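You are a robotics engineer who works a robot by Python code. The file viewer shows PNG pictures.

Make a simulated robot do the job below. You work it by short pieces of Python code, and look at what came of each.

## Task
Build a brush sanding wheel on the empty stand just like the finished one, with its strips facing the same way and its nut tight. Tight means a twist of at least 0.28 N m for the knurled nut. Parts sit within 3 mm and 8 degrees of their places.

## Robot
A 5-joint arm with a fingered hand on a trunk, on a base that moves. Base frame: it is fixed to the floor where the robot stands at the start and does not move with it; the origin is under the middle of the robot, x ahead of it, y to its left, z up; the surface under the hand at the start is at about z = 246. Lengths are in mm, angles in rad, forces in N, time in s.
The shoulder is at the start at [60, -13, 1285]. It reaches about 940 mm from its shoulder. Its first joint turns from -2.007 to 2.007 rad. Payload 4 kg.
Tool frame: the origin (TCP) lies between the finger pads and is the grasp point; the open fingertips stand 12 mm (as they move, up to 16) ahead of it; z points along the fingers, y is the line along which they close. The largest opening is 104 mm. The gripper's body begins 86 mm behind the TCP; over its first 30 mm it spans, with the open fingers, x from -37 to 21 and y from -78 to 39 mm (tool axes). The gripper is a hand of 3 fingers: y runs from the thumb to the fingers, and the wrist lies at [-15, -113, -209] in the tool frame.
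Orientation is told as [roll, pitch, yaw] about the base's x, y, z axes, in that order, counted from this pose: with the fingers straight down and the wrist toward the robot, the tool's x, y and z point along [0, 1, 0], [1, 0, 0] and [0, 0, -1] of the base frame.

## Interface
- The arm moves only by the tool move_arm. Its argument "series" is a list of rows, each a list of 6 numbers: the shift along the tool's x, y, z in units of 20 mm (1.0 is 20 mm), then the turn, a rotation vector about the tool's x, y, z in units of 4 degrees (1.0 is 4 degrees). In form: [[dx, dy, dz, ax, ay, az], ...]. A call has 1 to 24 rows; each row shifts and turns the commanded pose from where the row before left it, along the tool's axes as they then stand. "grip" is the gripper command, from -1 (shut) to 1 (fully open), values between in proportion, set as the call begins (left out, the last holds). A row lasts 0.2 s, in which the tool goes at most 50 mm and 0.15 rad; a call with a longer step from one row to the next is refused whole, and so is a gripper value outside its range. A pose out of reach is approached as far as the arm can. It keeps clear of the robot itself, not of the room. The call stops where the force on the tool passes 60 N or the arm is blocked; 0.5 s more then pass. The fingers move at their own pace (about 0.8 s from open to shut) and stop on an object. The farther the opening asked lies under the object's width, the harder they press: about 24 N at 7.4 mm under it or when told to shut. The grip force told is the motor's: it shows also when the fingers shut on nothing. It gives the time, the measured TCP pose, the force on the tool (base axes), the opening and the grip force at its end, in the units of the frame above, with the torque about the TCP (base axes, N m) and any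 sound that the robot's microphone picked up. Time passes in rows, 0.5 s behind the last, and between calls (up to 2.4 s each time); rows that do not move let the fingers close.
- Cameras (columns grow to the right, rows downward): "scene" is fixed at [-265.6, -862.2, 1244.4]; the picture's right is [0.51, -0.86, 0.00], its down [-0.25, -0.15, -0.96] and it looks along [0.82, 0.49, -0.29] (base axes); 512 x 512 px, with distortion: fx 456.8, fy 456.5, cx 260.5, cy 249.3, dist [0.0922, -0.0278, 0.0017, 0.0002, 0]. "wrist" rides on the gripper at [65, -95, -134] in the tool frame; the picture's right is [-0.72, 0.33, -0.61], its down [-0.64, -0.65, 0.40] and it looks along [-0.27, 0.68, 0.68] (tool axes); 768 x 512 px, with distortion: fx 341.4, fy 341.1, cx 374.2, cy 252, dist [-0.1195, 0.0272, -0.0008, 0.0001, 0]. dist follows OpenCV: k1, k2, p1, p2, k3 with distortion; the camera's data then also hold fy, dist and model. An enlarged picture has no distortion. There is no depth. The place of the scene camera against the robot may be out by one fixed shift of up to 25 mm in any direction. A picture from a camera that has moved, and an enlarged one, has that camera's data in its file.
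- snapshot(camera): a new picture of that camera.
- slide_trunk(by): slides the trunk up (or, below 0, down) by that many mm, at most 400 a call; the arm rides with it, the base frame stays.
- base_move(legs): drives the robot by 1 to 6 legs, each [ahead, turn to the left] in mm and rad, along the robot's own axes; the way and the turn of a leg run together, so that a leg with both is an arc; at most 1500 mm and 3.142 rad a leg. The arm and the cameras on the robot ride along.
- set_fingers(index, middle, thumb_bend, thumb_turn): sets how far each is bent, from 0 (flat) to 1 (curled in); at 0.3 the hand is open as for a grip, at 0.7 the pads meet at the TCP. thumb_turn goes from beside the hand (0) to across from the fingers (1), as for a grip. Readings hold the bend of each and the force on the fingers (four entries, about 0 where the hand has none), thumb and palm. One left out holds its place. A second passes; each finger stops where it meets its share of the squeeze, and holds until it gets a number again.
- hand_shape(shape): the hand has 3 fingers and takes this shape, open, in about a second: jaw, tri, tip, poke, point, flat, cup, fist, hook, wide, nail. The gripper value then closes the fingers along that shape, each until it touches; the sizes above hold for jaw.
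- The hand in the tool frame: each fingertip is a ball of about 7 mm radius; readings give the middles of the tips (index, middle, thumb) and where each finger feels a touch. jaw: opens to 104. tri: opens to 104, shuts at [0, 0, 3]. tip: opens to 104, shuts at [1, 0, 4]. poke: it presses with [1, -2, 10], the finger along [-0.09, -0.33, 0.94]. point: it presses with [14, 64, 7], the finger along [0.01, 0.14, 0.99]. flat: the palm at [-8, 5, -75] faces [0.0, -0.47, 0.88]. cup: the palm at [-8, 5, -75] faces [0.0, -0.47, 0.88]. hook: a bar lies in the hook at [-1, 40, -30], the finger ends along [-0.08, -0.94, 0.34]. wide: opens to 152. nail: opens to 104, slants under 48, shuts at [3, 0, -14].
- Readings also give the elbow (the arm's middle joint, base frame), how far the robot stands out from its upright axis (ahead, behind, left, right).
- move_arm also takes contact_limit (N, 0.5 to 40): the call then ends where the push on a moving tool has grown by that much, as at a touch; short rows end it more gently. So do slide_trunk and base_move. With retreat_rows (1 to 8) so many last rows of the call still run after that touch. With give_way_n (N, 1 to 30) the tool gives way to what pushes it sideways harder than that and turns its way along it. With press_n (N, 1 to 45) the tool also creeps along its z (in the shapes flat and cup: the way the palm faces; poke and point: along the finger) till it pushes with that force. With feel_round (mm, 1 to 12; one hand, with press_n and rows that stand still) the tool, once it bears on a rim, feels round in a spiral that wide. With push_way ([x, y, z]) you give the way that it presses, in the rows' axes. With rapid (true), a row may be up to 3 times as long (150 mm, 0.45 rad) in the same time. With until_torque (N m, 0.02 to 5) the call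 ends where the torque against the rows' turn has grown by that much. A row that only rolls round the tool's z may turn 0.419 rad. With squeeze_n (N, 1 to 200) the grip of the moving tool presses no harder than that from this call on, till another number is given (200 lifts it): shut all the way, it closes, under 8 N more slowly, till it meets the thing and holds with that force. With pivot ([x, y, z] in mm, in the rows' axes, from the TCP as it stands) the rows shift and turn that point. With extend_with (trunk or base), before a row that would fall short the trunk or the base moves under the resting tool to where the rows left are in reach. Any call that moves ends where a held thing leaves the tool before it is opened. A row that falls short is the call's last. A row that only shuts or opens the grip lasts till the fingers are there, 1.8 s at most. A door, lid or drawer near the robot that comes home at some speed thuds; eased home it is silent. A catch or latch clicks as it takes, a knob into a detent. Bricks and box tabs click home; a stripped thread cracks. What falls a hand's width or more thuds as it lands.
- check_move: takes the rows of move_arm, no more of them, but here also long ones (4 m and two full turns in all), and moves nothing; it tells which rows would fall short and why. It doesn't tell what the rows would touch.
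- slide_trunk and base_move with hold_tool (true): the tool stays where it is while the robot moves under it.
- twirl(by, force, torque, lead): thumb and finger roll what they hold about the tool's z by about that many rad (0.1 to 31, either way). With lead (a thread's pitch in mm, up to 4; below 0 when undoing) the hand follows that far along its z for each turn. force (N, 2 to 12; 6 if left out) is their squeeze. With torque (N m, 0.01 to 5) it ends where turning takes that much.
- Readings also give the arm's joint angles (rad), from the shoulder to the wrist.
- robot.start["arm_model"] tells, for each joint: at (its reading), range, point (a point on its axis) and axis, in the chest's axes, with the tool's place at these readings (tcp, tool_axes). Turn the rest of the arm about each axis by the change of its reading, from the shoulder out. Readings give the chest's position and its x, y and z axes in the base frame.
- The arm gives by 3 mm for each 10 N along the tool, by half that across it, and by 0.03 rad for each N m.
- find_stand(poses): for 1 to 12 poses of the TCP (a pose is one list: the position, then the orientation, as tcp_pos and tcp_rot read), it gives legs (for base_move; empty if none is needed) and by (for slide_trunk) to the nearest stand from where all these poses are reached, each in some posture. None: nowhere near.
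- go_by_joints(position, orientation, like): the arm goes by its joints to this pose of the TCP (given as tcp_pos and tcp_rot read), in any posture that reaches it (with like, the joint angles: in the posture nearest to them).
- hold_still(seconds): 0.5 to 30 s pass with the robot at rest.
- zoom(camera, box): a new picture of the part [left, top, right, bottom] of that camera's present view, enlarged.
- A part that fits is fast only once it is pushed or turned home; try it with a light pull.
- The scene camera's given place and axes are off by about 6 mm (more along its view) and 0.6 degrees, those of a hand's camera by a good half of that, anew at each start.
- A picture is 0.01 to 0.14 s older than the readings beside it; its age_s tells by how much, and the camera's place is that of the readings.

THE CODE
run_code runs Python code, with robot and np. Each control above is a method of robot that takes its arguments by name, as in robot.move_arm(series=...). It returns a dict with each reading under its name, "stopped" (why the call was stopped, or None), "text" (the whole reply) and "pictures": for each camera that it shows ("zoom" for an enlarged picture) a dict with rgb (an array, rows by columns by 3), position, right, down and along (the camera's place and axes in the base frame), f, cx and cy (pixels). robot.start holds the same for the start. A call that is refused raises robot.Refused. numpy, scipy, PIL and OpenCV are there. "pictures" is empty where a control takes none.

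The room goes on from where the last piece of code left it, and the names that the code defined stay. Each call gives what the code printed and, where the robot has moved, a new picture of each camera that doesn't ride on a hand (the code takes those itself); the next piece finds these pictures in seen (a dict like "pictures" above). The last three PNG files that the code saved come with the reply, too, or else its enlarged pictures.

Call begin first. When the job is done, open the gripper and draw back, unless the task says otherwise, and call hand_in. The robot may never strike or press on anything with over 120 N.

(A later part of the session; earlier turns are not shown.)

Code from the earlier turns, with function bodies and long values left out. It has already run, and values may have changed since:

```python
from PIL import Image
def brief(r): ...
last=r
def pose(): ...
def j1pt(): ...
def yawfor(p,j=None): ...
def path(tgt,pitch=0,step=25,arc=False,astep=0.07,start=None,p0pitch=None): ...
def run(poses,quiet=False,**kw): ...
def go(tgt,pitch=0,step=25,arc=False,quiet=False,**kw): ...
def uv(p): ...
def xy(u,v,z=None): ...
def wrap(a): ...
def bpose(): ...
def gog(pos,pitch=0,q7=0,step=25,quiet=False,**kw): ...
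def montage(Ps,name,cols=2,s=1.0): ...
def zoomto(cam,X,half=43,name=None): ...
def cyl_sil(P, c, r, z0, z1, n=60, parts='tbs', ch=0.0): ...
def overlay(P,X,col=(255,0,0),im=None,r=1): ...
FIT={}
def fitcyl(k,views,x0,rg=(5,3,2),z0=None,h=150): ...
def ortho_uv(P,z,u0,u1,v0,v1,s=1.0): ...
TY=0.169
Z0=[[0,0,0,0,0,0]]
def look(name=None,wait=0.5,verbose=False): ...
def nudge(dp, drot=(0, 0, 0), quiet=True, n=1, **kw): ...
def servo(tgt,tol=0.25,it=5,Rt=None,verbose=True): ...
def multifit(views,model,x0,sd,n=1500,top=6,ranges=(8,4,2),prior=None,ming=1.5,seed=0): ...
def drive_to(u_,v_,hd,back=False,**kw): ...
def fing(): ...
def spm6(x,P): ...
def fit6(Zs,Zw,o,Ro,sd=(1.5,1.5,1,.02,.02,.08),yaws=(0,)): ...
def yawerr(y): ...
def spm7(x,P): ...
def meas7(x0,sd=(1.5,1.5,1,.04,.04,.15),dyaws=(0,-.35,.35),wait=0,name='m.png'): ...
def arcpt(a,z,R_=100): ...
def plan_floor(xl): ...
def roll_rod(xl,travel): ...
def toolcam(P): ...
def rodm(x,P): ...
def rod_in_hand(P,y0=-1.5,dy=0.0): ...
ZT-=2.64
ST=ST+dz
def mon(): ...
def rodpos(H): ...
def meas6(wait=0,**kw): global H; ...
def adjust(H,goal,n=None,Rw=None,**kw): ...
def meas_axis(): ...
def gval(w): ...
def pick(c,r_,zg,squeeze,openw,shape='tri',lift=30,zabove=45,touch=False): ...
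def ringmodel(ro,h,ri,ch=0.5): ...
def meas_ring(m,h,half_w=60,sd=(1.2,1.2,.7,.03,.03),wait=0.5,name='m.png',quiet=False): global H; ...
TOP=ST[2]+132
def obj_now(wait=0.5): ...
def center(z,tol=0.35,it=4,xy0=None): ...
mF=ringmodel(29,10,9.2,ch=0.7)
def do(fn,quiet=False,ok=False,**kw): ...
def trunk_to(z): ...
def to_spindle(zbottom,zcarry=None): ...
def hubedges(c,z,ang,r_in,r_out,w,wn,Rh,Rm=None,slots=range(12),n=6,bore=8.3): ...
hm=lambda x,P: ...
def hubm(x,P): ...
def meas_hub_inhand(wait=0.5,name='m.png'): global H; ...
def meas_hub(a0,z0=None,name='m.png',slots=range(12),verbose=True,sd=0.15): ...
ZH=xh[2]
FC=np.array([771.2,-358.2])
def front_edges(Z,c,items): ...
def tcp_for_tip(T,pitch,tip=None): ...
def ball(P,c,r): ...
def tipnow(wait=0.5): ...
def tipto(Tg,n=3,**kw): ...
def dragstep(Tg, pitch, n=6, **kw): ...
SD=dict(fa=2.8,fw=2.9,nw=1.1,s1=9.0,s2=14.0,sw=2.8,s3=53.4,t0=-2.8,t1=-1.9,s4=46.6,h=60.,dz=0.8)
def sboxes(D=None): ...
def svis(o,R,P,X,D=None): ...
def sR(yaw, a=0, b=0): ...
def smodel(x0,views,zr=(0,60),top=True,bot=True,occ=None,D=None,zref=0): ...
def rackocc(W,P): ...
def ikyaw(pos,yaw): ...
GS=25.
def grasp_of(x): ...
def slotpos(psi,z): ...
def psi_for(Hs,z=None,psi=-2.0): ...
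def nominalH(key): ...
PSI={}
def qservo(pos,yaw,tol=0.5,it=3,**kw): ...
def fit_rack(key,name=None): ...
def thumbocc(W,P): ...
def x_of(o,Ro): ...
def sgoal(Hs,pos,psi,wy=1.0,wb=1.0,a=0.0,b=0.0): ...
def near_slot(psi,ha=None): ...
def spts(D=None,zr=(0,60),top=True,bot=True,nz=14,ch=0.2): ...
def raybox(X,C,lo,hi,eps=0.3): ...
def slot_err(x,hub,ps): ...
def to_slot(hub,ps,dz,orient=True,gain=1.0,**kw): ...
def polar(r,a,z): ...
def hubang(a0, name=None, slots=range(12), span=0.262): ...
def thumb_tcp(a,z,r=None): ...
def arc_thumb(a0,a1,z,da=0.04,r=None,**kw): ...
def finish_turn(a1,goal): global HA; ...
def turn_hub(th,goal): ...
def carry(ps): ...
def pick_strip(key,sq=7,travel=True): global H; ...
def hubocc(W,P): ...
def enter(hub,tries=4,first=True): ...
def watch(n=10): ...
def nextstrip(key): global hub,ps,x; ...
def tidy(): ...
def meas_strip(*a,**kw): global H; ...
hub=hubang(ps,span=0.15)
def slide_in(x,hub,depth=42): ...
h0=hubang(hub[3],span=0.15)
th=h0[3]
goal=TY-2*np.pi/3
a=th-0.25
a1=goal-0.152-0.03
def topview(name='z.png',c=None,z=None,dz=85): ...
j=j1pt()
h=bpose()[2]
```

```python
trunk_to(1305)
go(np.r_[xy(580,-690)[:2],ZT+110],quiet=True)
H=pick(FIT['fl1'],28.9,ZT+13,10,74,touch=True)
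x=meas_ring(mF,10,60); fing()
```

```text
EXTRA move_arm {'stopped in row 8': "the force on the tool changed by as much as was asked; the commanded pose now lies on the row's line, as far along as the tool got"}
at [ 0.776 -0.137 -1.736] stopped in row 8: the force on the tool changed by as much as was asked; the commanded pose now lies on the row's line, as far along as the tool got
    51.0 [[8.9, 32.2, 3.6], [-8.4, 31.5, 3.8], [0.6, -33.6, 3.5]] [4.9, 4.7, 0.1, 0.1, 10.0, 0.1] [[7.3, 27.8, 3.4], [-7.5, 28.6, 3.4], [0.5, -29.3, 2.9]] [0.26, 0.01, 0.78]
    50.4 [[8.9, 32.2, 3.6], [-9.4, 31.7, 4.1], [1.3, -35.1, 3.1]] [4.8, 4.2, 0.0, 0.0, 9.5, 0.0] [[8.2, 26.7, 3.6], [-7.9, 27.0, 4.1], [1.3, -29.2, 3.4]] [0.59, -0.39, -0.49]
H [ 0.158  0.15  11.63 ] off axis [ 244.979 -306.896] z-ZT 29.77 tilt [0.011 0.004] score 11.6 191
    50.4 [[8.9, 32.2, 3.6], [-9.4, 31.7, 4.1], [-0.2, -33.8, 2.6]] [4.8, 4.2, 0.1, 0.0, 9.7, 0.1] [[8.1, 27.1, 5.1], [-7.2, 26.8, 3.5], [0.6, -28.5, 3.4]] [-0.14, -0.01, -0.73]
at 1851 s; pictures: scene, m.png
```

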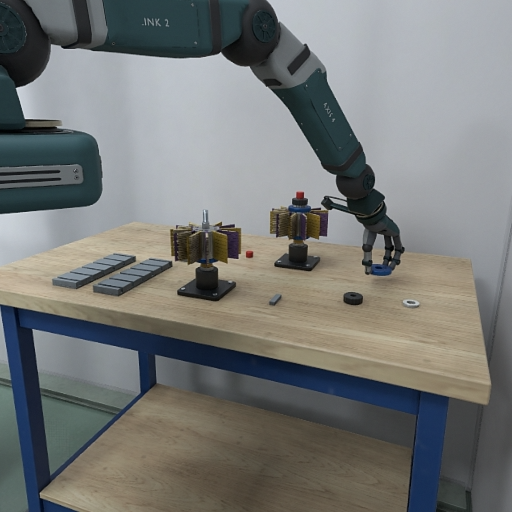

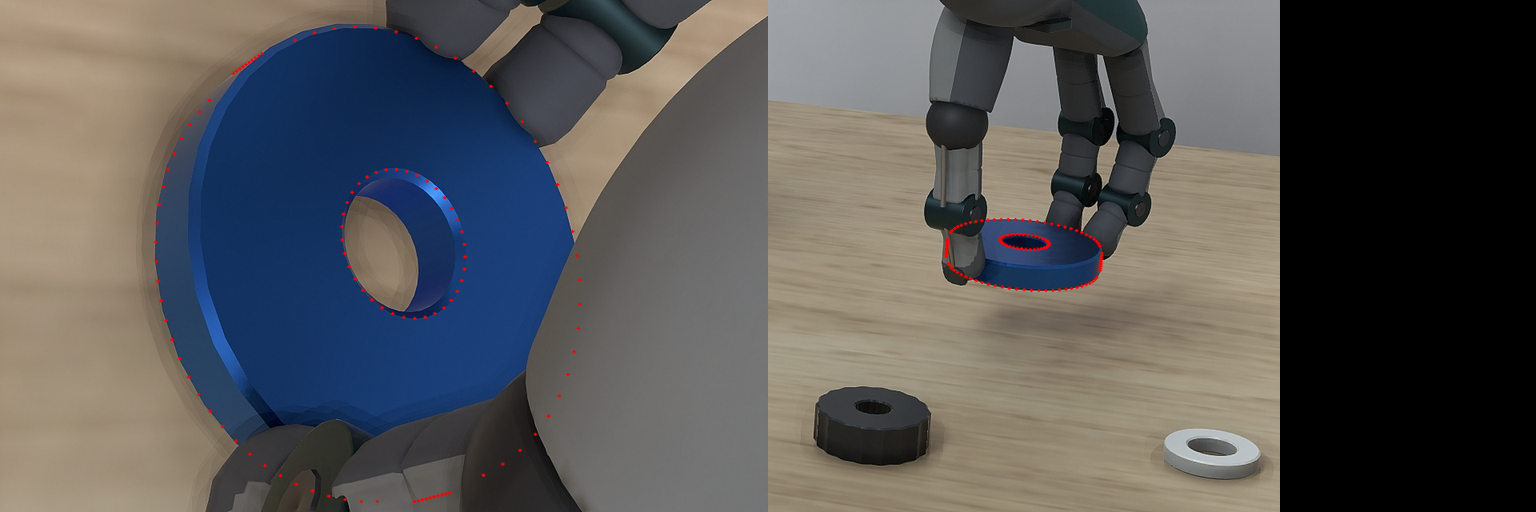

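```python
to_spindle(TOP+6)
x=meas_ring(mF,10,60)
center(TOP+3)
x=meas_ring(mF,10,60,sd=(.6,.6,.4,.02,.02))
```

```text
50.5 [[8.1, 32.2, 4.5], [-8.6, 32.1, 3.9], [-0.2, -33.8, 2.6]] [6.0, 4.4, 0.0, 0.0, 9.9, 0.0] [[7.2, 27.9, 3.1], [-7.4, 27.2, 4.3], [0.6, -29.0, 3.0]] None
H [ 0.422  0.106 11.611] off axis [-1.221  0.021] z-ZT 188.44 tilt [ 0.    -0.013] score 11.7 486
centered [ 0.002 -0.301  0.215] it 4
H [ 0.417  0.327 11.513] off axis [ 0.206 -0.286] z-ZT 185.43 tilt [ 0.006 -0.006] score 11.7 476
at 1866 s; pictures: scene, m.png
```

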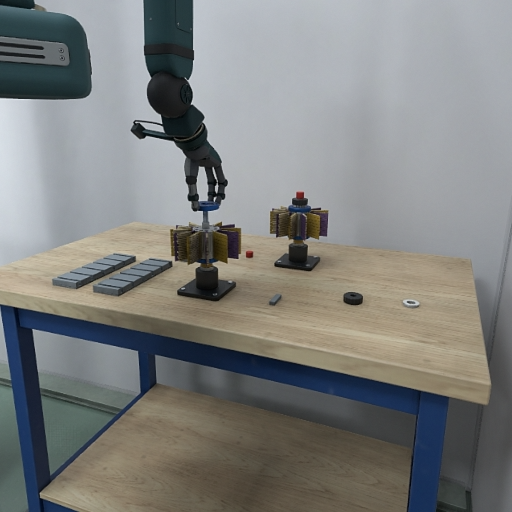

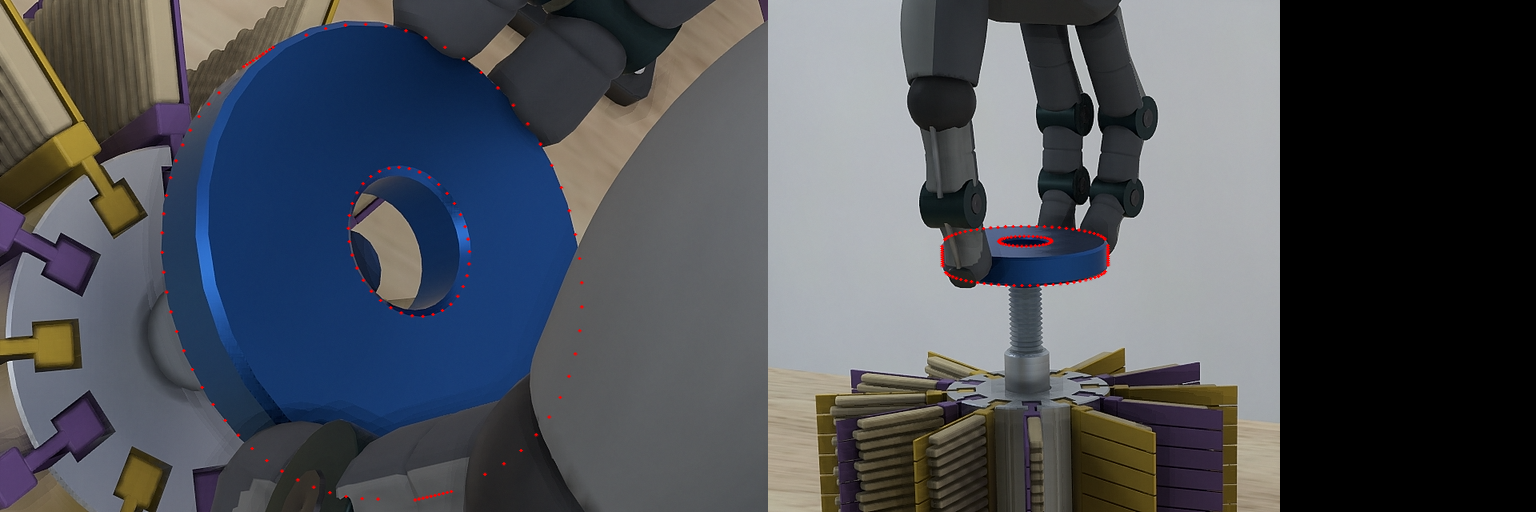

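```python
r=nudge([0,0,-(185.4-157)],n=10,contact_limit=3,ok=True)
x=meas_ring(mF,10,60,sd=(.6,.6,.4,.02,.02))
center(ZT+156.5,tol=0.25)
o=obj_now(0); r=nudge([0,0,ZH+1.2-o[2]],n=10,contact_limit=3,ok=True); brief(r)
x=meas_ring(mF,10,60,sd=(.6,.6,.8,.02,.02))
```

```text
H [ 0.062 -0.095 11.803] off axis [ 0.383 -0.442] z-ZT 157.12 tilt [0.006 0.027] score 10.9 467
centered [-0.218 -0.049 -0.21 ] it 4
t 1875.9 stop None pos [492.5, -273.7, 1004.8] rot [0.016, -0.016, 0.014] F [0.5, -0.2, -0.2] M [0.0, -0.01, -0.01] w 50.0 gf 9.6 q [-0.487, 1.03, 0.0, 2.255, 0.0, -0.803, 0.028] base [25.8, -281.4, -0.447]
H [ 0.244 -0.442 12.045] off axis [ 0.154 -0.143] z-ZT 142.35 tilt [-0.001 -0.006] score 10.7 460
at 1876 s; pictures: scene, m.png
```

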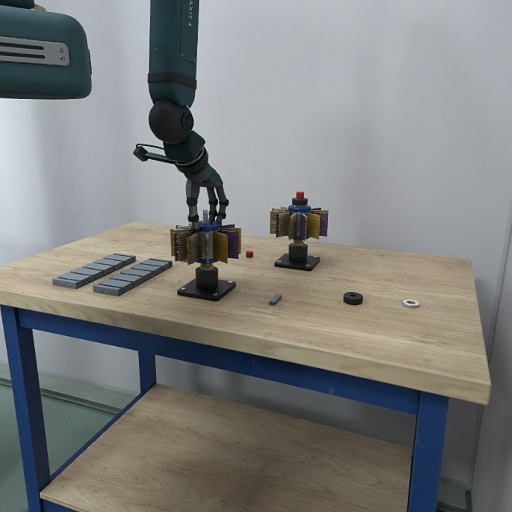

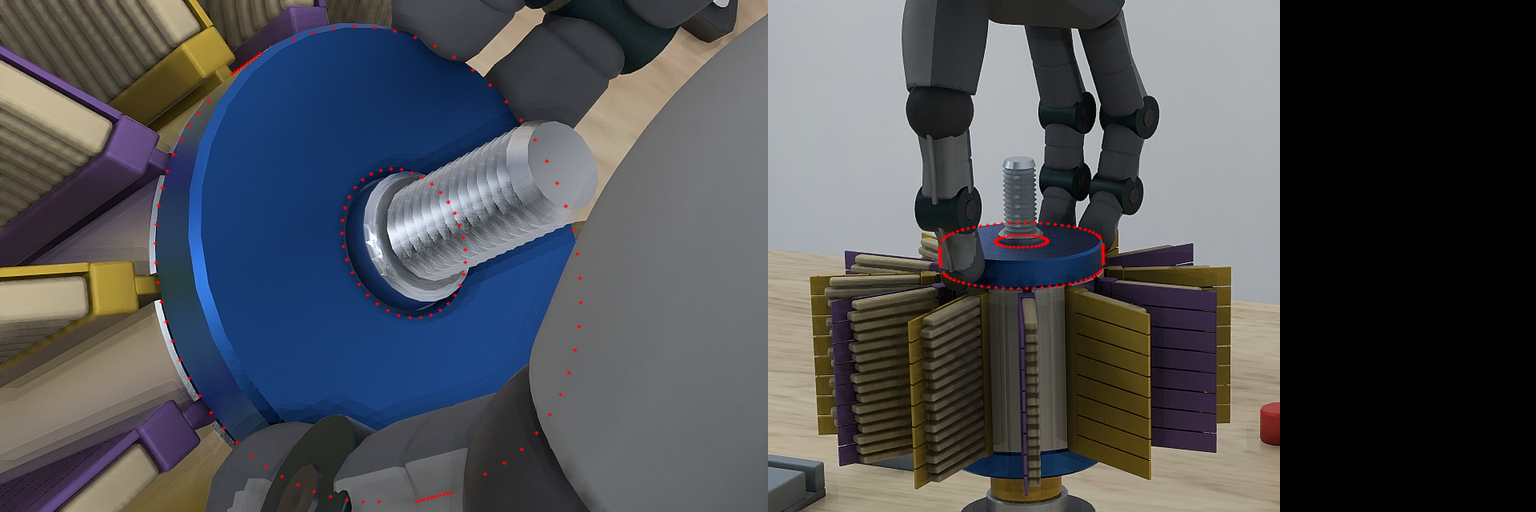

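```python
do('move_arm',quiet=True,series=[[0,0,-0.02,0,0,0]]*4,grip=gval(66),squeeze_n=200)
nudge([0,0,20],n=4); nudge([0,0,50],n=4)
look(); Zs=zoomto('scene',np.r_[ST[:2],ZH],43); Zf=zoomto('scene',np.r_[FC[:2],ZH],43); montage([Zs,Zf],'za.png')
c=FIT['washer']; run(path(np.r_[c[:2],pose()[0][2]+10],0,arc=True,step=25),quiet=True) if False else None
p=pose()[0]; j=j1pt(); dv=(c[:2]-j[:2]); dv/=np.linalg.norm(dv)
go(np.r_[j[:2]+dv*600,p[2]],arc=True,quiet=True)
trunk_to(1315)
go(np.r_[c[:2]-25*dv,ZT+70],quiet=True,grip=gval(46)); look()
ims=[]; cc=np.r_[c[:2],ZT+3]; Zs=zoomto('scene',cc,43); Zw=zoomto('wrist',cc,50); fitcyl('washer',[Zs,Zw],FIT['washer'],h=200); montage(ims,'m.png')
```

```text
fit [ 655.656 -675.449   15.803    5.652] n 157 med px 0.49
at 1889 s; pictures: scene, za.png, m.png
```

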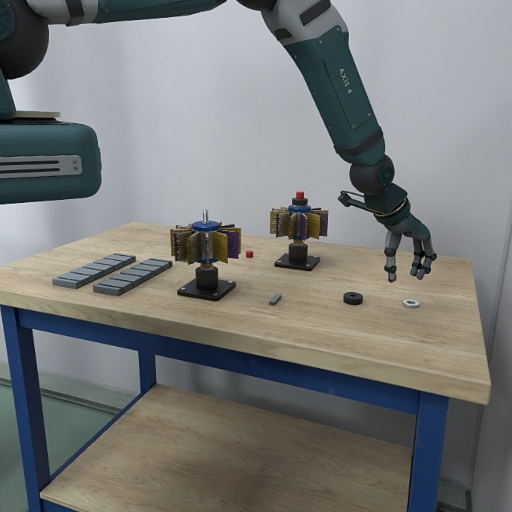

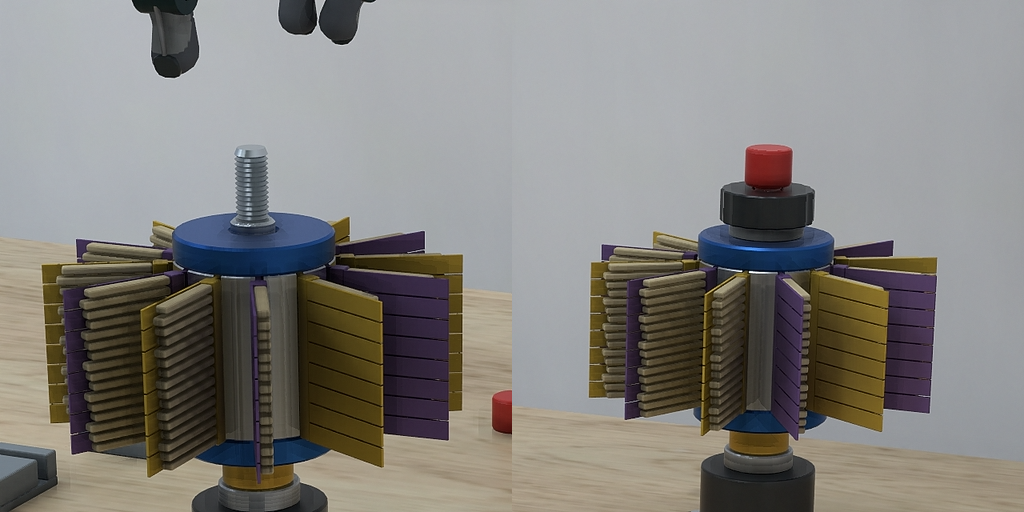

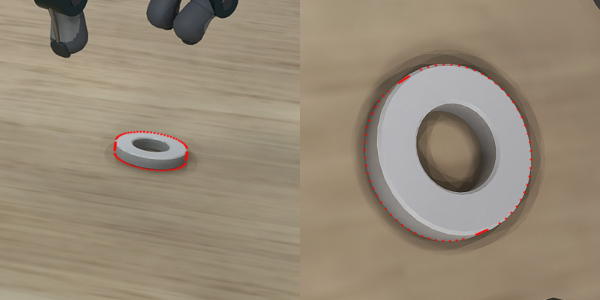

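```python
mW=ringmodel(15.85,5.8,8.3)
H=pick(FIT['washer'],15.9,ZT+12,6,46,touch=True,lift=12)
x=meas_ring(mW,5.8,45); fing()
do('hold_still',quiet=True,seconds=4); x=meas_ring(mW,5.8,45); fing()
```

```text
EXTRA move_arm {'stopped in row 8': "the force on the tool changed by as much as was asked; the commanded pose now lies on the row's line, as far along as the tool got"}
at [ 0.563  0.031 -0.19 ] stopped in row 8: the force on the tool changed by as much as was asked; the commanded pose now lies on the row's line, as far along as the tool got
    21.8 [[8.6, 17.1, 4.3], [-8.4, 17.2, 3.9], [0.4, -14.9, 2.4]] [1.0, 1.3, 0.0, 0.1, 4.3, 0.0] [[5.9, 13.3, 9.5], [-5.0, 15.2, 10.8], [-0.1, -14.7, 8.5]] [-0.01, 0.05, 1.47]
EXTRA move_arm {'stopped in row 2': 'the held thing left the tool; the commanded pose is now the measured one'}
STOP move_arm stopped in row 2: the held thing left the tool; the commanded pose is now the measured one
Traceback (most recent call last):
  File "code101", line 16, in pick
    nudge([0,0,lift],n=int(np.ceil(lift/6))); do('hold_still',quiet=True,seconds=0.5); fing()
    ~~~~~^^^^^^^^^^^^^^^^^^^^^^^^^^^^^^^^^^^
  File "code31", line 17, in nudge
    return do('move_arm',quiet=quiet,series=[row]*n,**kw)
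  File "code105", line 4, in do
    r=_do2(fn,quiet=quiet,ok=ok,**kw)
  File "code55", line 15, in do
    print('STOP',fn,r['stopped']); raise Halt(r['stopped'])
                                   ^^^^^^^^^^^^^^^^^^^^^^^^
Halt: stopped in row 2: the held thing left the tool; the commanded pose is now the measured one
at 1900 s; pictures: scene
```

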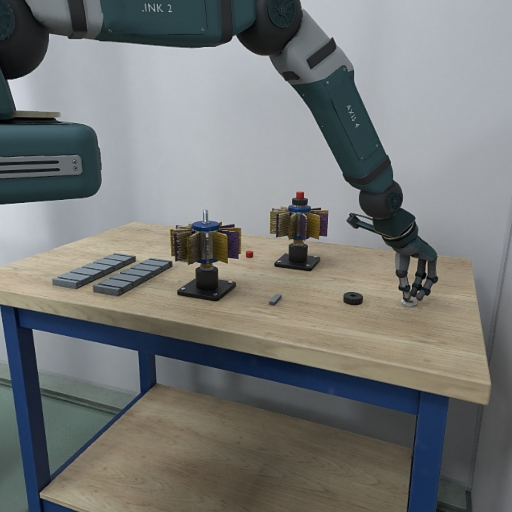

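```python
nudge([0,0,30],n=5,squeeze_n=200,grip=gval(46))
do('hand_shape',quiet=True,shape='nail'); fing()
for w in (50,42,36,30):
    do('move_arm',quiet=True,series=Z0*2,grip=gval(w)); print(w); fing()
do('move_arm',quiet=True,series=Z0*2,grip=gval(42))
look('w.png')
ims=[]; cc=np.r_[FIT['washer'][:2],ZT+3]; Zs=zoomto('scene',cc+[0,0,20],43); Zw=zoomto('wrist',cc,50)
m=lambda x,P:cyl_sil(P,x[:2],15.8,ZT,ZT+5.65)
xw=multifit([Zs,Zw],m,FIT['washer'][:2],(4,4),n=600); FIT['washer'][:2]=xw
montage([overlay(Z,m(xw,Z)[0]) for Z in (Zw,Zs)],'m.png')
```

```text
94.7 [[1.1, 56.5, 3.1], [-9.2, -3.4, -43.6], [0.4, -60.1, 1.6]] [0.0, 0.0, 0.0, 0.1, 0.0, 0.0] None None
50
    50.2 [[0.1, 30.2, -11.9], [-9.0, -4.4, -47.1], [-0.6, -31.8, -13.0]] [0.0, 0.0, 0.0, 0.0, 0.0, 0.1] None [-0.01, 0.09, 0.11]
42
    41.4 [[0.8, 27.7, -14.2], [-8.9, -3.4, -47.7], [1.5, -29.2, -15.1]] [0.1, 0.0, 0.0, 0.1, 0.1, 0.0] None [0.02, -0.21, 0.18]
36
    35.3 [[2.1, 24.9, -13.6], [-9.1, -3.9, -47.3], [0.9, -25.9, -14.9]] [0.0, 0.0, 0.0, 0.1, 0.1, 0.0] None [0.06, -0.07, 0.07]
30
    29.8 [[2.1, 22.7, -13.9], [-9.1, -3.9, -47.3], [2.1, -23.3, -15.1]] [0.0, 0.1, 0.0, 0.0, 0.0, 0.0] None [0.05, -0.01, -0.05]
fit [ 658.357 -670.837] n 157 med px 0.5
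at 1908 s; pictures: scene, w.png, m.png
```

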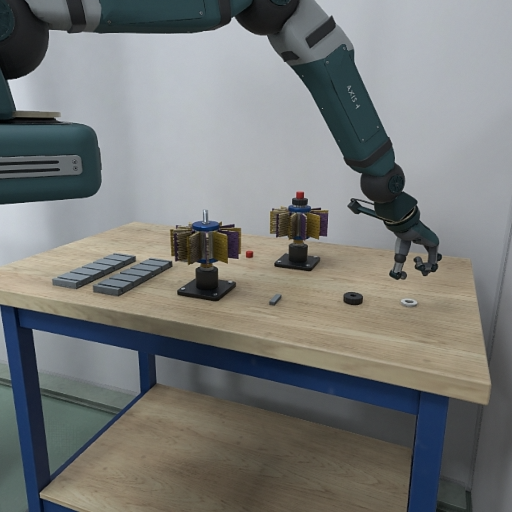

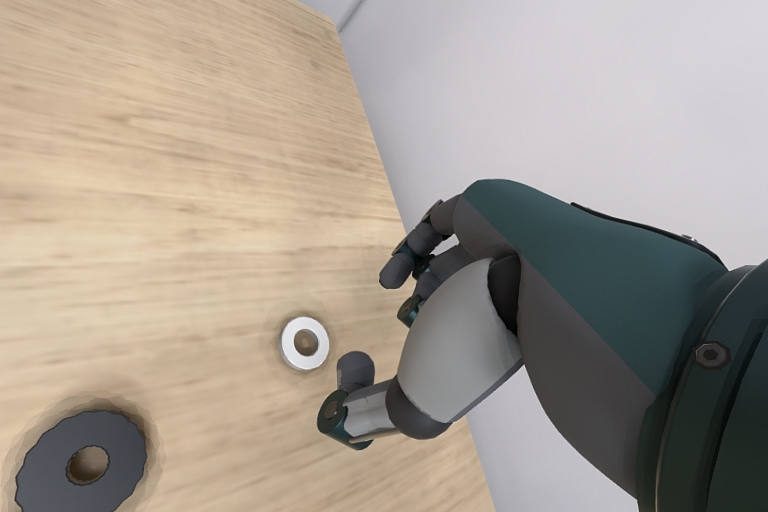

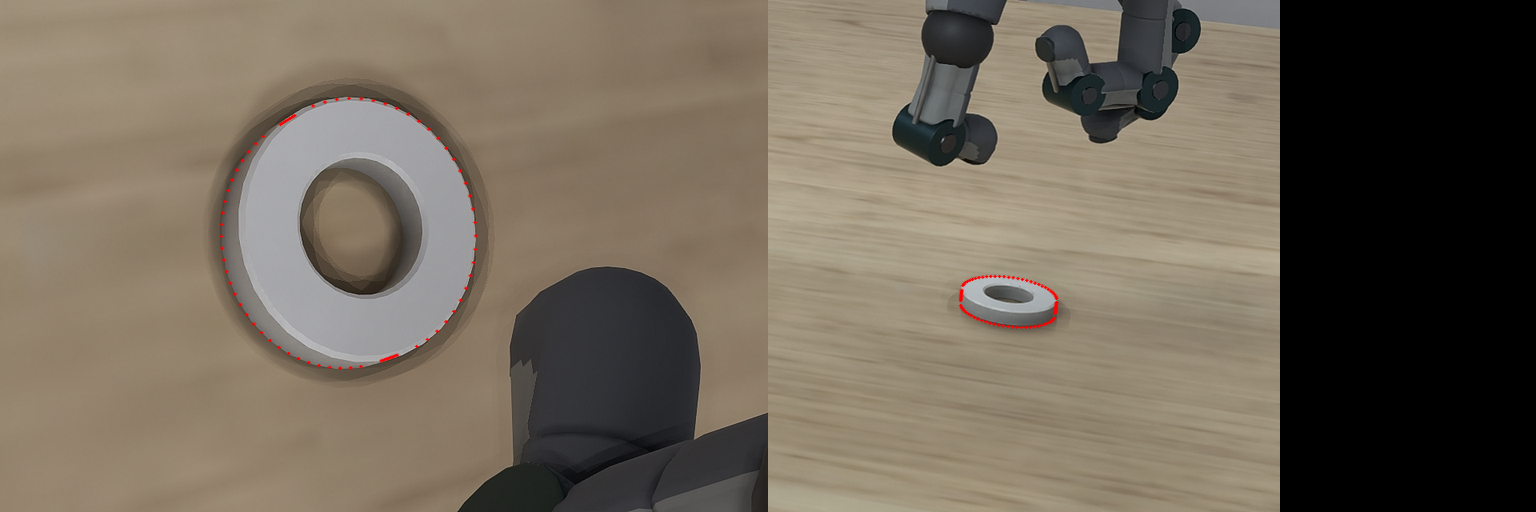

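```python
c=FIT['washer'][:2]
g=tcp_for_tip(np.r_[c,ZT+12],0,np.array([1.7,-0.6,-14.5]))
go(g+[0,0,12],quiet=True,step=10); servo(g,tol=0.4,it=4)
r=do('move_arm',quiet=True,series=Z0*8,press_n=3); p,R=look(wait=0); print(p-g,p[2]-ZT); fing()
r=do('move_arm',quiet=True,series=Z0*8,grip=-1,squeeze_n=5,press_n=3); p,R=look(wait=0); print(p-g); fing()
H=(R.T@(np.r_[c,ZT]-p),R.T)
nudge([0,0,16],n=2,ok=True); do('hold_still',quiet=True,seconds=0.5); fing()
x=meas_ring(mW,5.8,45,sd=(1.5,1.5,1.5,.08,.08))
```

```text
err [ -0.21   -1.462 -11.505] [-1.722 -0.136  2.172] 62
  err [ 0.131 -0.179 -0.026] [-1.219 -0.562  2.194] 46
[ 0.306 -0.335 -4.768] -7.268086794675241
    42.5 [[1.9, 28.1, -14.3], [-9.1, -3.9, -47.3], [1.7, -29.3, -15.5]] [2.5, 0.1, 0.0, 0.0, 0.1, 0.0] [[4.4, 25.2, -6.9], None, None] [-0.16, -0.23, 1.35]
[-0.451 -0.131 -4.46 ]
    26.1 [[2.2, 19.8, -13.5], [-8.6, -3.6, -56.8], [2.2, -22.1, -14.9]] [6.9, 0.1, 0.0, 0.1, 5.5, 0.0] [[2.1, 14.4, -10.6], None, [1.9, -16.7, -11.0]] [0.19, -0.02, 3.15]
    25.4 [[2.0, 20.3, -13.2], [-8.6, -3.6, -56.8], [2.2, -22.1, -14.9]] [4.1, 0.0, 0.1, 0.0, 4.4, 0.0] [[1.2, 15.0, -11.1], None, [1.3, -17.2, -8.1]] [0.29, 0.31, -0.29]
H [ 2.452 -0.303 -5.187] off axis [ 165.772 -396.414] z-ZT 13.13 tilt [-0.004  0.05 ] score 10.9 61
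at 1918 s; pictures: scene, m.png
```

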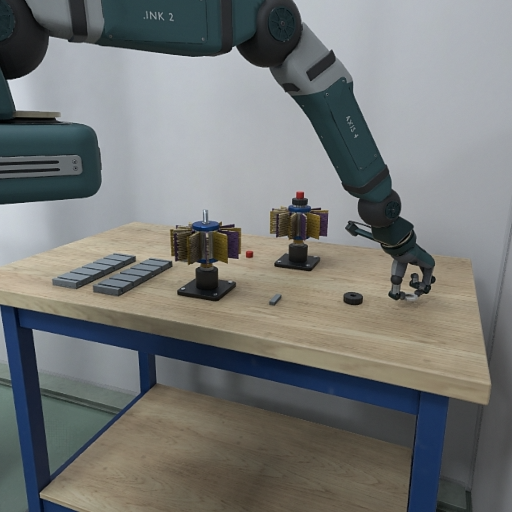

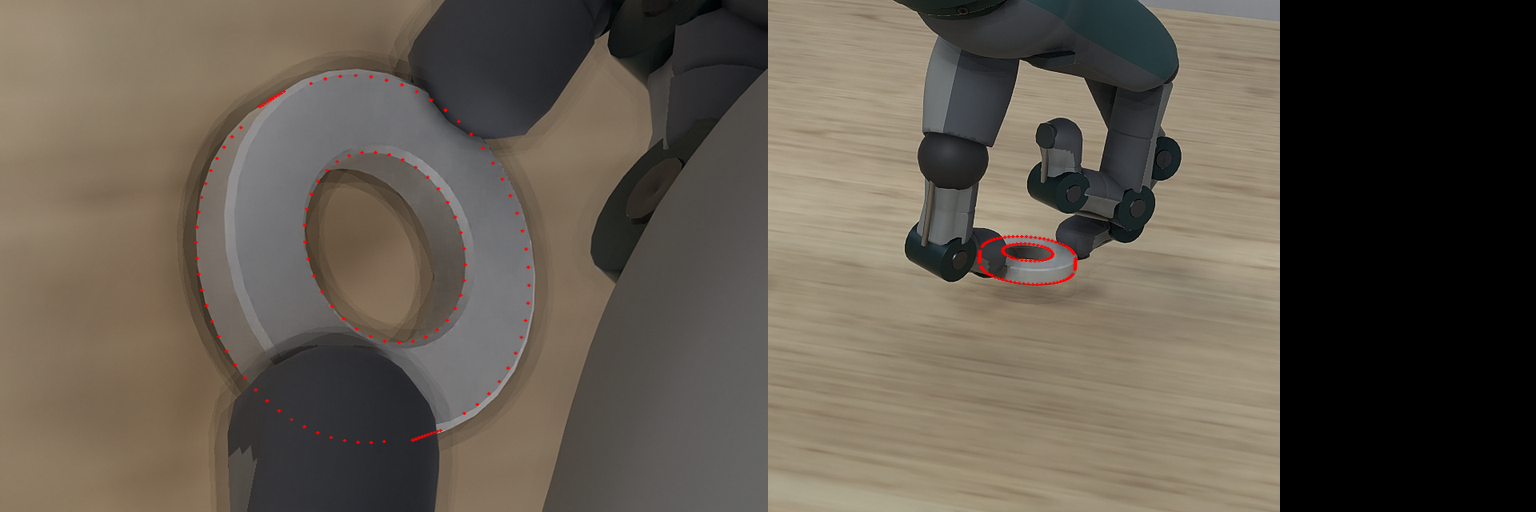

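```python
mW=ringmodel(16.0,5.9,8.6)
for i in range(4):
    do('hold_still',quiet=True,seconds=3,ok=True); x=meas_ring(mW,5.8,45,sd=(1,1,1,.05,.05)); fing()
```

```text
H [ 2.314 -0.334 -5.396] off axis [ 165.646 -396.51 ] z-ZT 13.33 tilt [-0.027  0.069] score 10.6 61
    25.9 [[2.0, 20.3, -14.0], [-8.7, -2.5, -57.4], [2.2, -22.1, -14.9]] [5.0, 0.1, 0.0, 0.1, 5.3, 0.0] [[1.2, 14.4, -10.1], None, [1.1, -17.2, -8.1]] [-0.01, -0.03, -0.19]
H [ 2.72  -0.635 -5.24 ] off axis [ 165.618 -395.96 ] z-ZT 13.17 tilt [-0.012  0.017] score 10.6 62
    25.9 [[2.0, 20.3, -14.0], [-8.7, -2.5, -57.4], [2.2, -22.1, -14.9]] [5.0, 0.1, 0.0, 0.0, 5.4, 0.1] [[2.3, 15.3, -10.6], None, [1.1, -16.6, -8.6]] [0.13, -0.15, 0.18]
H [ 2.682 -0.598 -5.183] off axis [ 165.628 -396.045] z-ZT 13.12 tilt [-0.007  0.02 ] score 10.4 62
    25.9 [[2.0, 20.3, -14.0], [-8.7, -2.5, -57.4], [2.2, -22.1, -14.9]] [5.0, 0.0, 0.0, 0.1, 5.4, 0.0] [[1.8, 15.4, -9.2], None, [0.5, -16.9, -8.4]] [0.2, -0.33, 0.1]
H [ 2.644 -0.521 -5.106] off axis [ 165.655 -396.07 ] z-ZT 13.06 tilt [-0.006  0.022] score 10.3 62
    25.9 [[2.0, 20.3, -14.0], [-8.7, -2.5, -57.4], [2.2, -22.1, -14.9]] [4.9, 0.1, 0.0, 0.0, 5.5, 0.0] [[2.2, 15.6, -9.6], None, [0.8, -17.4, -8.7]] [0.0, -0.03, -0.21]
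at 1932 s; pictures: scene, m.png
```

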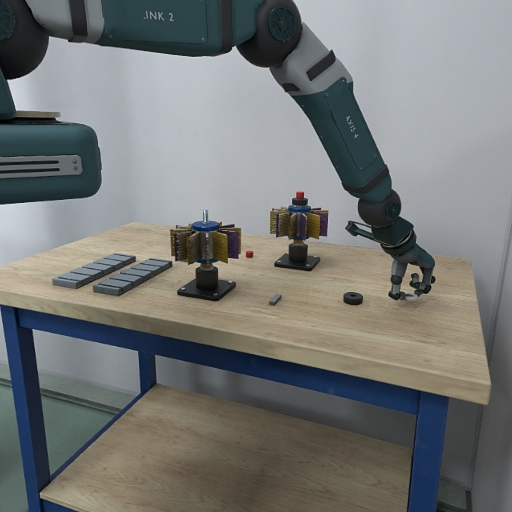

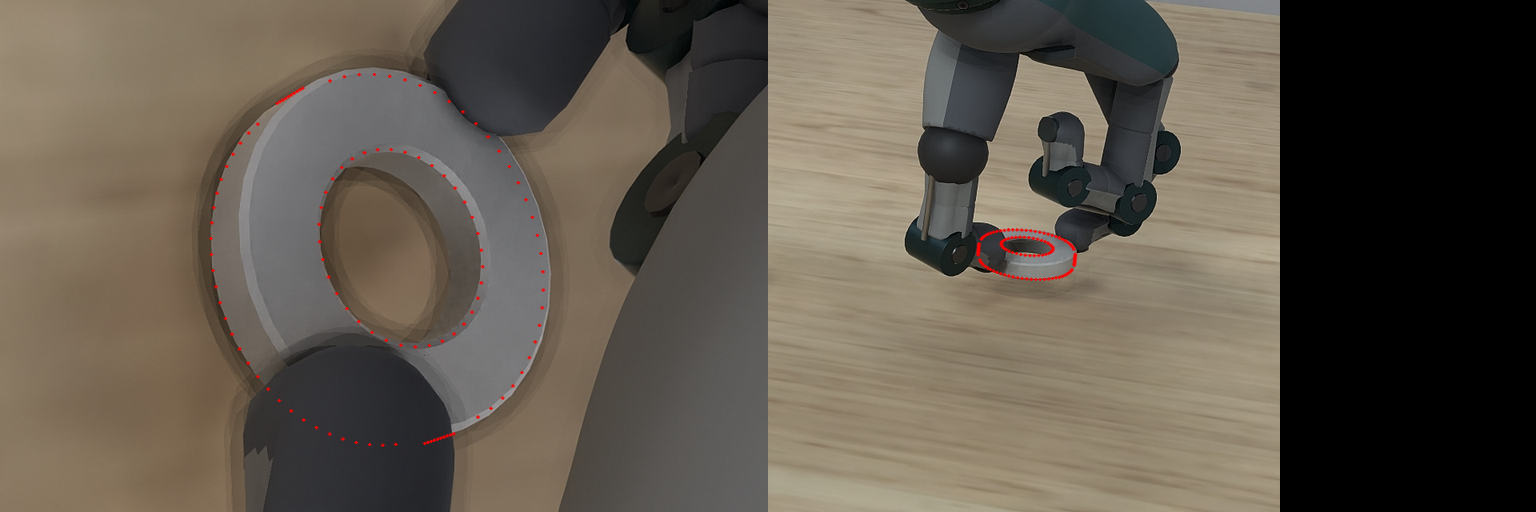

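```python
nudge([0,0,30],n=5)
to_spindle(TOP+7,zcarry=TOP+30)
x=meas_ring(mW,5.8,45,sd=(1,1,1,.05,.05)); fing()
```

```text
26.5 [[2.0, 20.3, -14.0], [-8.7, -2.5, -57.4], [2.2, -22.1, -14.9]] [4.6, 0.0, 0.1, 0.0, 4.8, 0.0] [[1.9, 14.5, -9.9], None, [1.0, -16.3, -8.1]] None
H [ 2.567  0.328 -4.951] off axis [1.364 0.129] z-ZT 187.68 tilt [-0.042 -0.015] score 10.5 496
    26.5 [[2.0, 20.3, -14.0], [-8.7, -2.5, -57.4], [2.2, -22.1, -14.9]] [4.5, 0.1, 0.0, 0.1, 4.6, 0.1] [[2.0, 15.4, -9.6], None, [0.8, -16.3, -8.3]] [-0.27, 0.01, 0.23]
at 1943 s; pictures: scene, m.png
```

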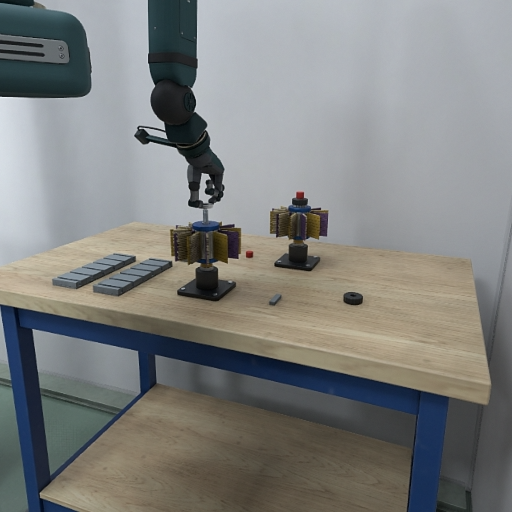

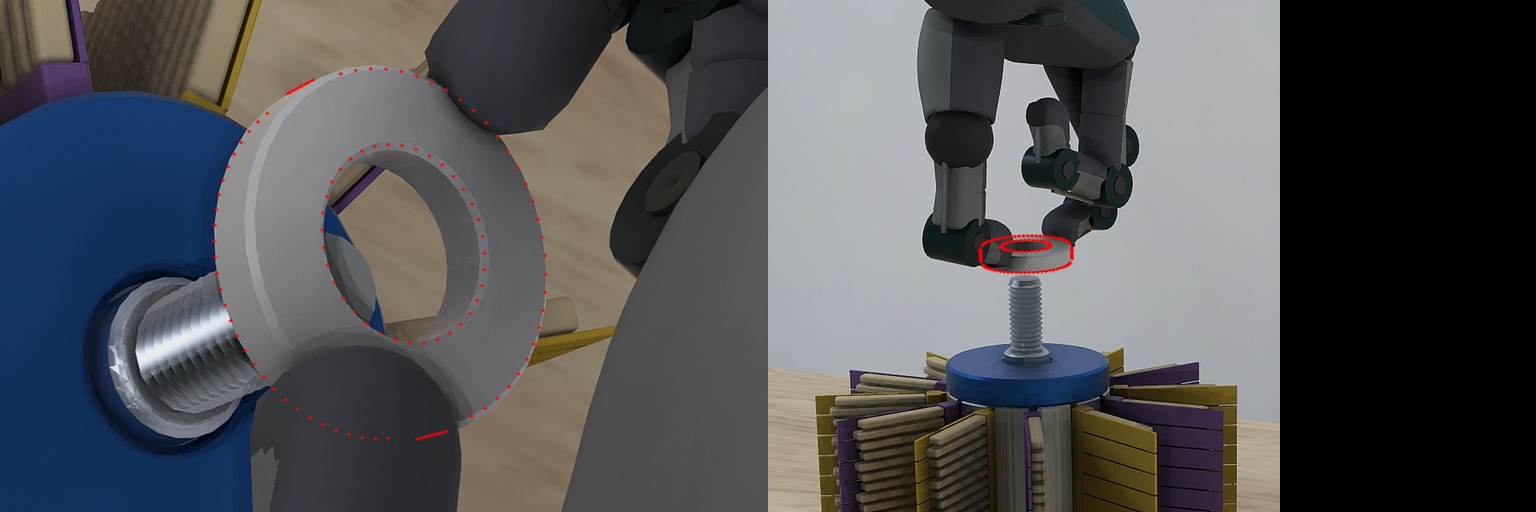

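```python
center(TOP+3,tol=0.4,it=3)
o=obj_now(0); r=nudge([0,0,ZT+160-o[2]],n=10,contact_limit=1.5,ok=True); fing()
x=meas_ring(mW,5.8,45,sd=(1,1,1,.05,.05))
```

```text
centered [-0.216 -0.23   0.316] it 2
    26.4 [[2.0, 20.3, -14.0], [-8.7, -2.5, -57.4], [3.0, -22.2, -14.9]] [3.7, 0.0, 0.1, 0.0, 3.9, 0.0] [[2.1, 15.2, -9.5], None, [0.9, -16.3, -7.3]] None
H [ 2.792  0.364 -4.948] off axis [0.126 0.184] z-ZT 160.19 tilt [0.017 0.012] score 10.3 436
at 1949 s; pictures: scene, m.png
```

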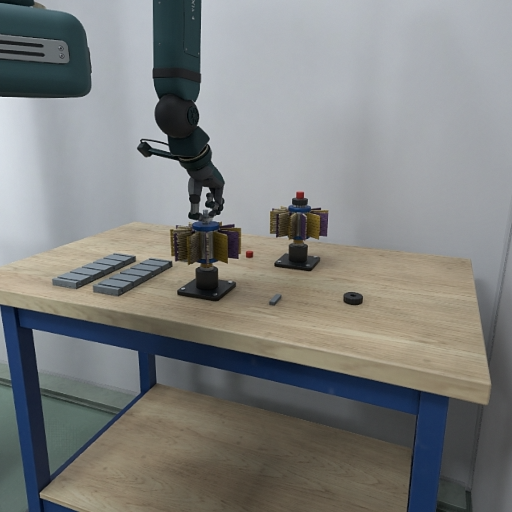

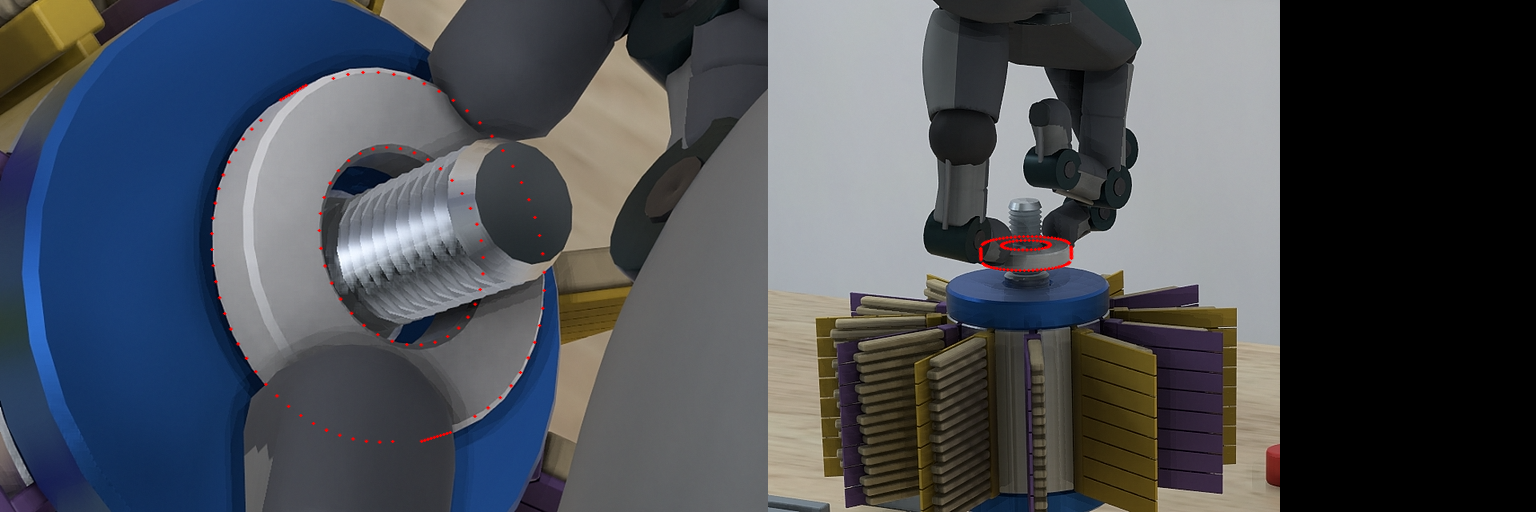

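```python
r=nudge([0,0,-8],n=8,contact_limit=1.5,ok=True); fing()
x=meas_ring(mW,5.8,45,sd=(1,1,1,.05,.05),name='za.png')
do('move_arm',quiet=True,series=[[0,0,-0.02,0,0,0]]*4,grip=gval(42),squeeze_n=200,ok=True)
nudge([0,0,15],n=4); nudge([0,0,35],n=4)
look(); cc=np.r_[ST[:2],ZH+13]
Zs=zoomto('scene',cc,43); Zw=zoomto('wrist',cc,50); 
xw=multifit([Zs,Zw],mW,[*ST[:2],ZH+10,0,0],(.5,.5,.7,.02,.02),n=600); print(xw[:2]-ST[:2],xw[2]-ZT)
montage([overlay(Z,mW(xw,Z)[0],r=.7) for Z in (Zw,Zs)],'m.png')
```

```text
EXTRA move_arm {'stopped in row 8': "the force on the tool changed by as much as was asked; the commanded pose now lies on the row's line, as far along as the tool got"}
    26.2 [[2.6, 18.6, -13.6], [-9.6, -4.1, -54.1], [1.0, -21.9, -15.3]] [2.8, 0.0, 0.0, 0.0, 2.9, 0.0] [[0.7, 15.9, -8.6], None, [1.7, -17.4, -7.9]] None
H [ 2.733 -0.024 -4.179] off axis [0.32 0.04] z-ZT 152.89 tilt [0.047 0.035] score 10.1 430
fit [ 492.329 -273.796 1002.623    0.016    0.02 ] n 201 med px 0.43
[-0.158 -0.064] 152.5406476598787
at 1956 s; pictures: scene, za.png, m.png
```

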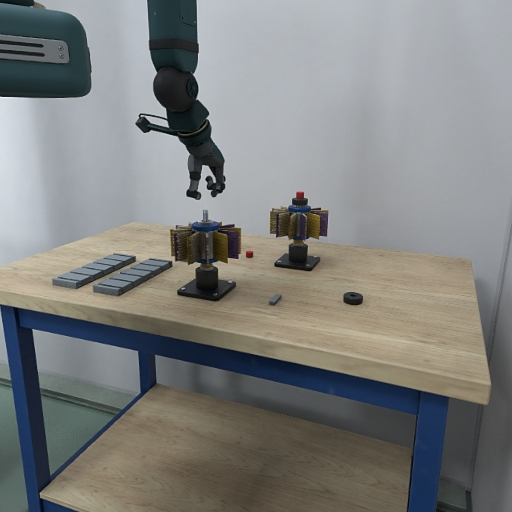

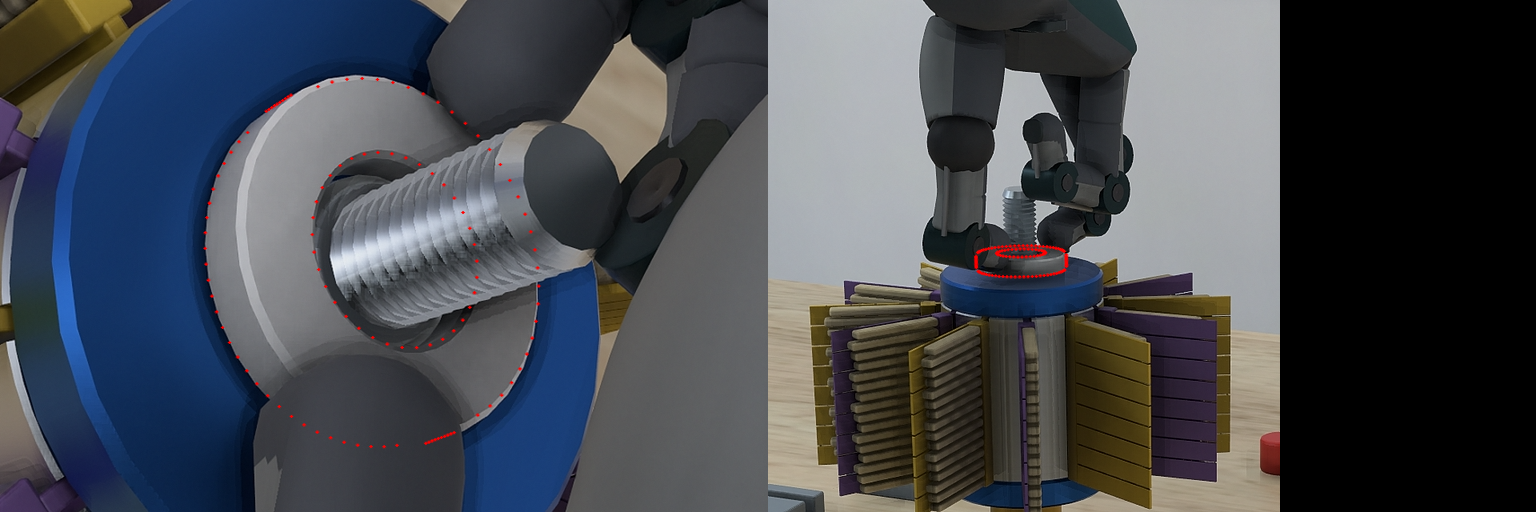

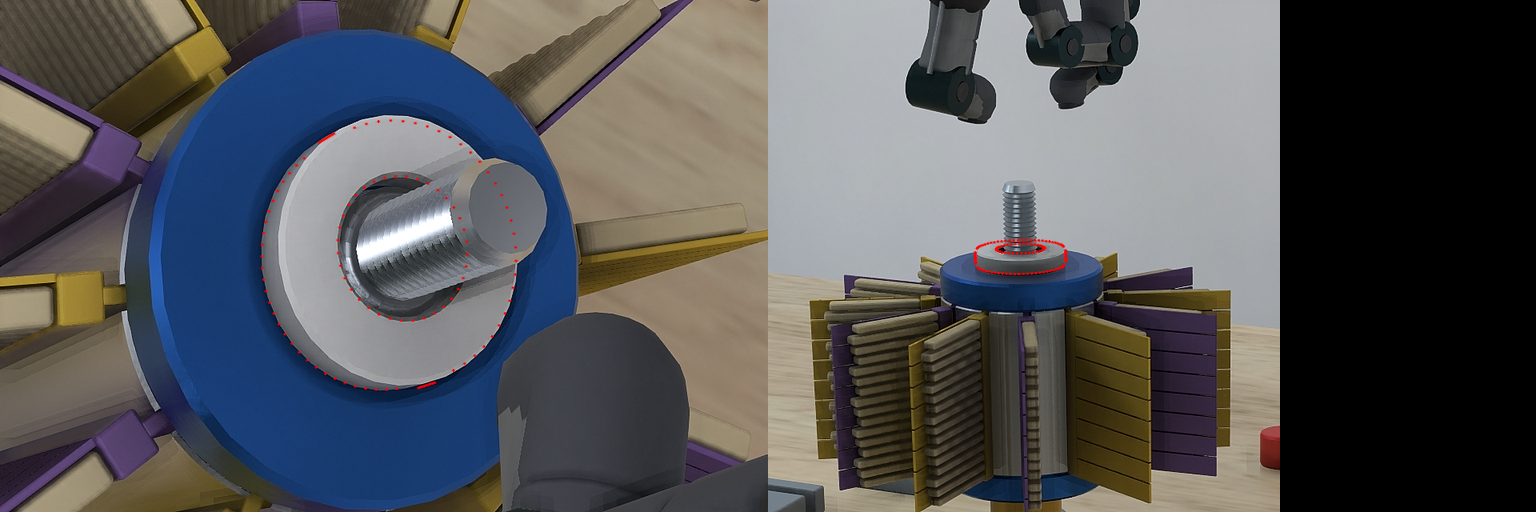

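```python
nudge([0,0,25],n=3)
do('hand_shape',quiet=True,shape='tip')
c=FIT['nut']; p=pose()[0]
go(np.r_[c[:2],p[2]],arc=True,quiet=True,grip=gval(54)); fing()
trunk_to(1330)
dv=c[:2]-j1pt()[:2]; dv/=np.linalg.norm(dv)
go(np.r_[c[:2]-15*dv,ZT+65],quiet=True); look()
ims=[]; cc=np.r_[c[:2],ZT+7]; Zs=zoomto('scene',cc,43); Zw=zoomto('wrist',cc,55)
mN=ringmodel(19.6,13.7,5.7)
xn=multifit([Zs,Zw],lambda x,P:mN(np.r_[x,ZT,0,0],P),c[:2],(1.5,1.5),n=400); FIT['nut'][:2]=xn
montage([overlay(Z,mN(np.r_[xn,ZT,0,0],Z)[0],r=.7) for Z in (Zw,Zs)],'m.png')
for w in (44,34,54):
    do('move_arm',quiet=True,series=Z0*2,grip=gval(w)); print(w); fing()
```

```text
54.3 [[0.4, 34.4, 4.1], [-8.8, -3.2, -46.8], [0.3, -36.5, 2.0]] [0.1, 0.0, 0.0, 0.1, 0.0, 0.1] None None
fit [ 607.022 -569.07 ] n 190 med px 0.5
44
    43.3 [[0.0, 28.0, 4.3], [-8.8, -3.2, -46.8], [0.3, -29.7, 3.2]] [0.0, 0.1, 0.0, 0.0, 0.1, 0.1] None [-0.18, -0.11, -0.21]
34
    33.0 [[-0.1, 25.1, 3.9], [-8.6, -3.7, -47.1], [-0.5, -23.9, 3.1]] [0.1, 0.1, 0.1, 0.0, 0.1, 0.0] None [-0.18, -0.08, 0.18]
54
    52.8 [[-0.2, 33.0, 3.7], [-8.6, -3.7, -47.1], [-0.1, -34.6, 2.9]] [0.0, 0.0, 0.0, 0.1, 0.0, 0.0] None [0.1, -0.06, -0.14]
at 1968 s; pictures: scene, m.png
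```

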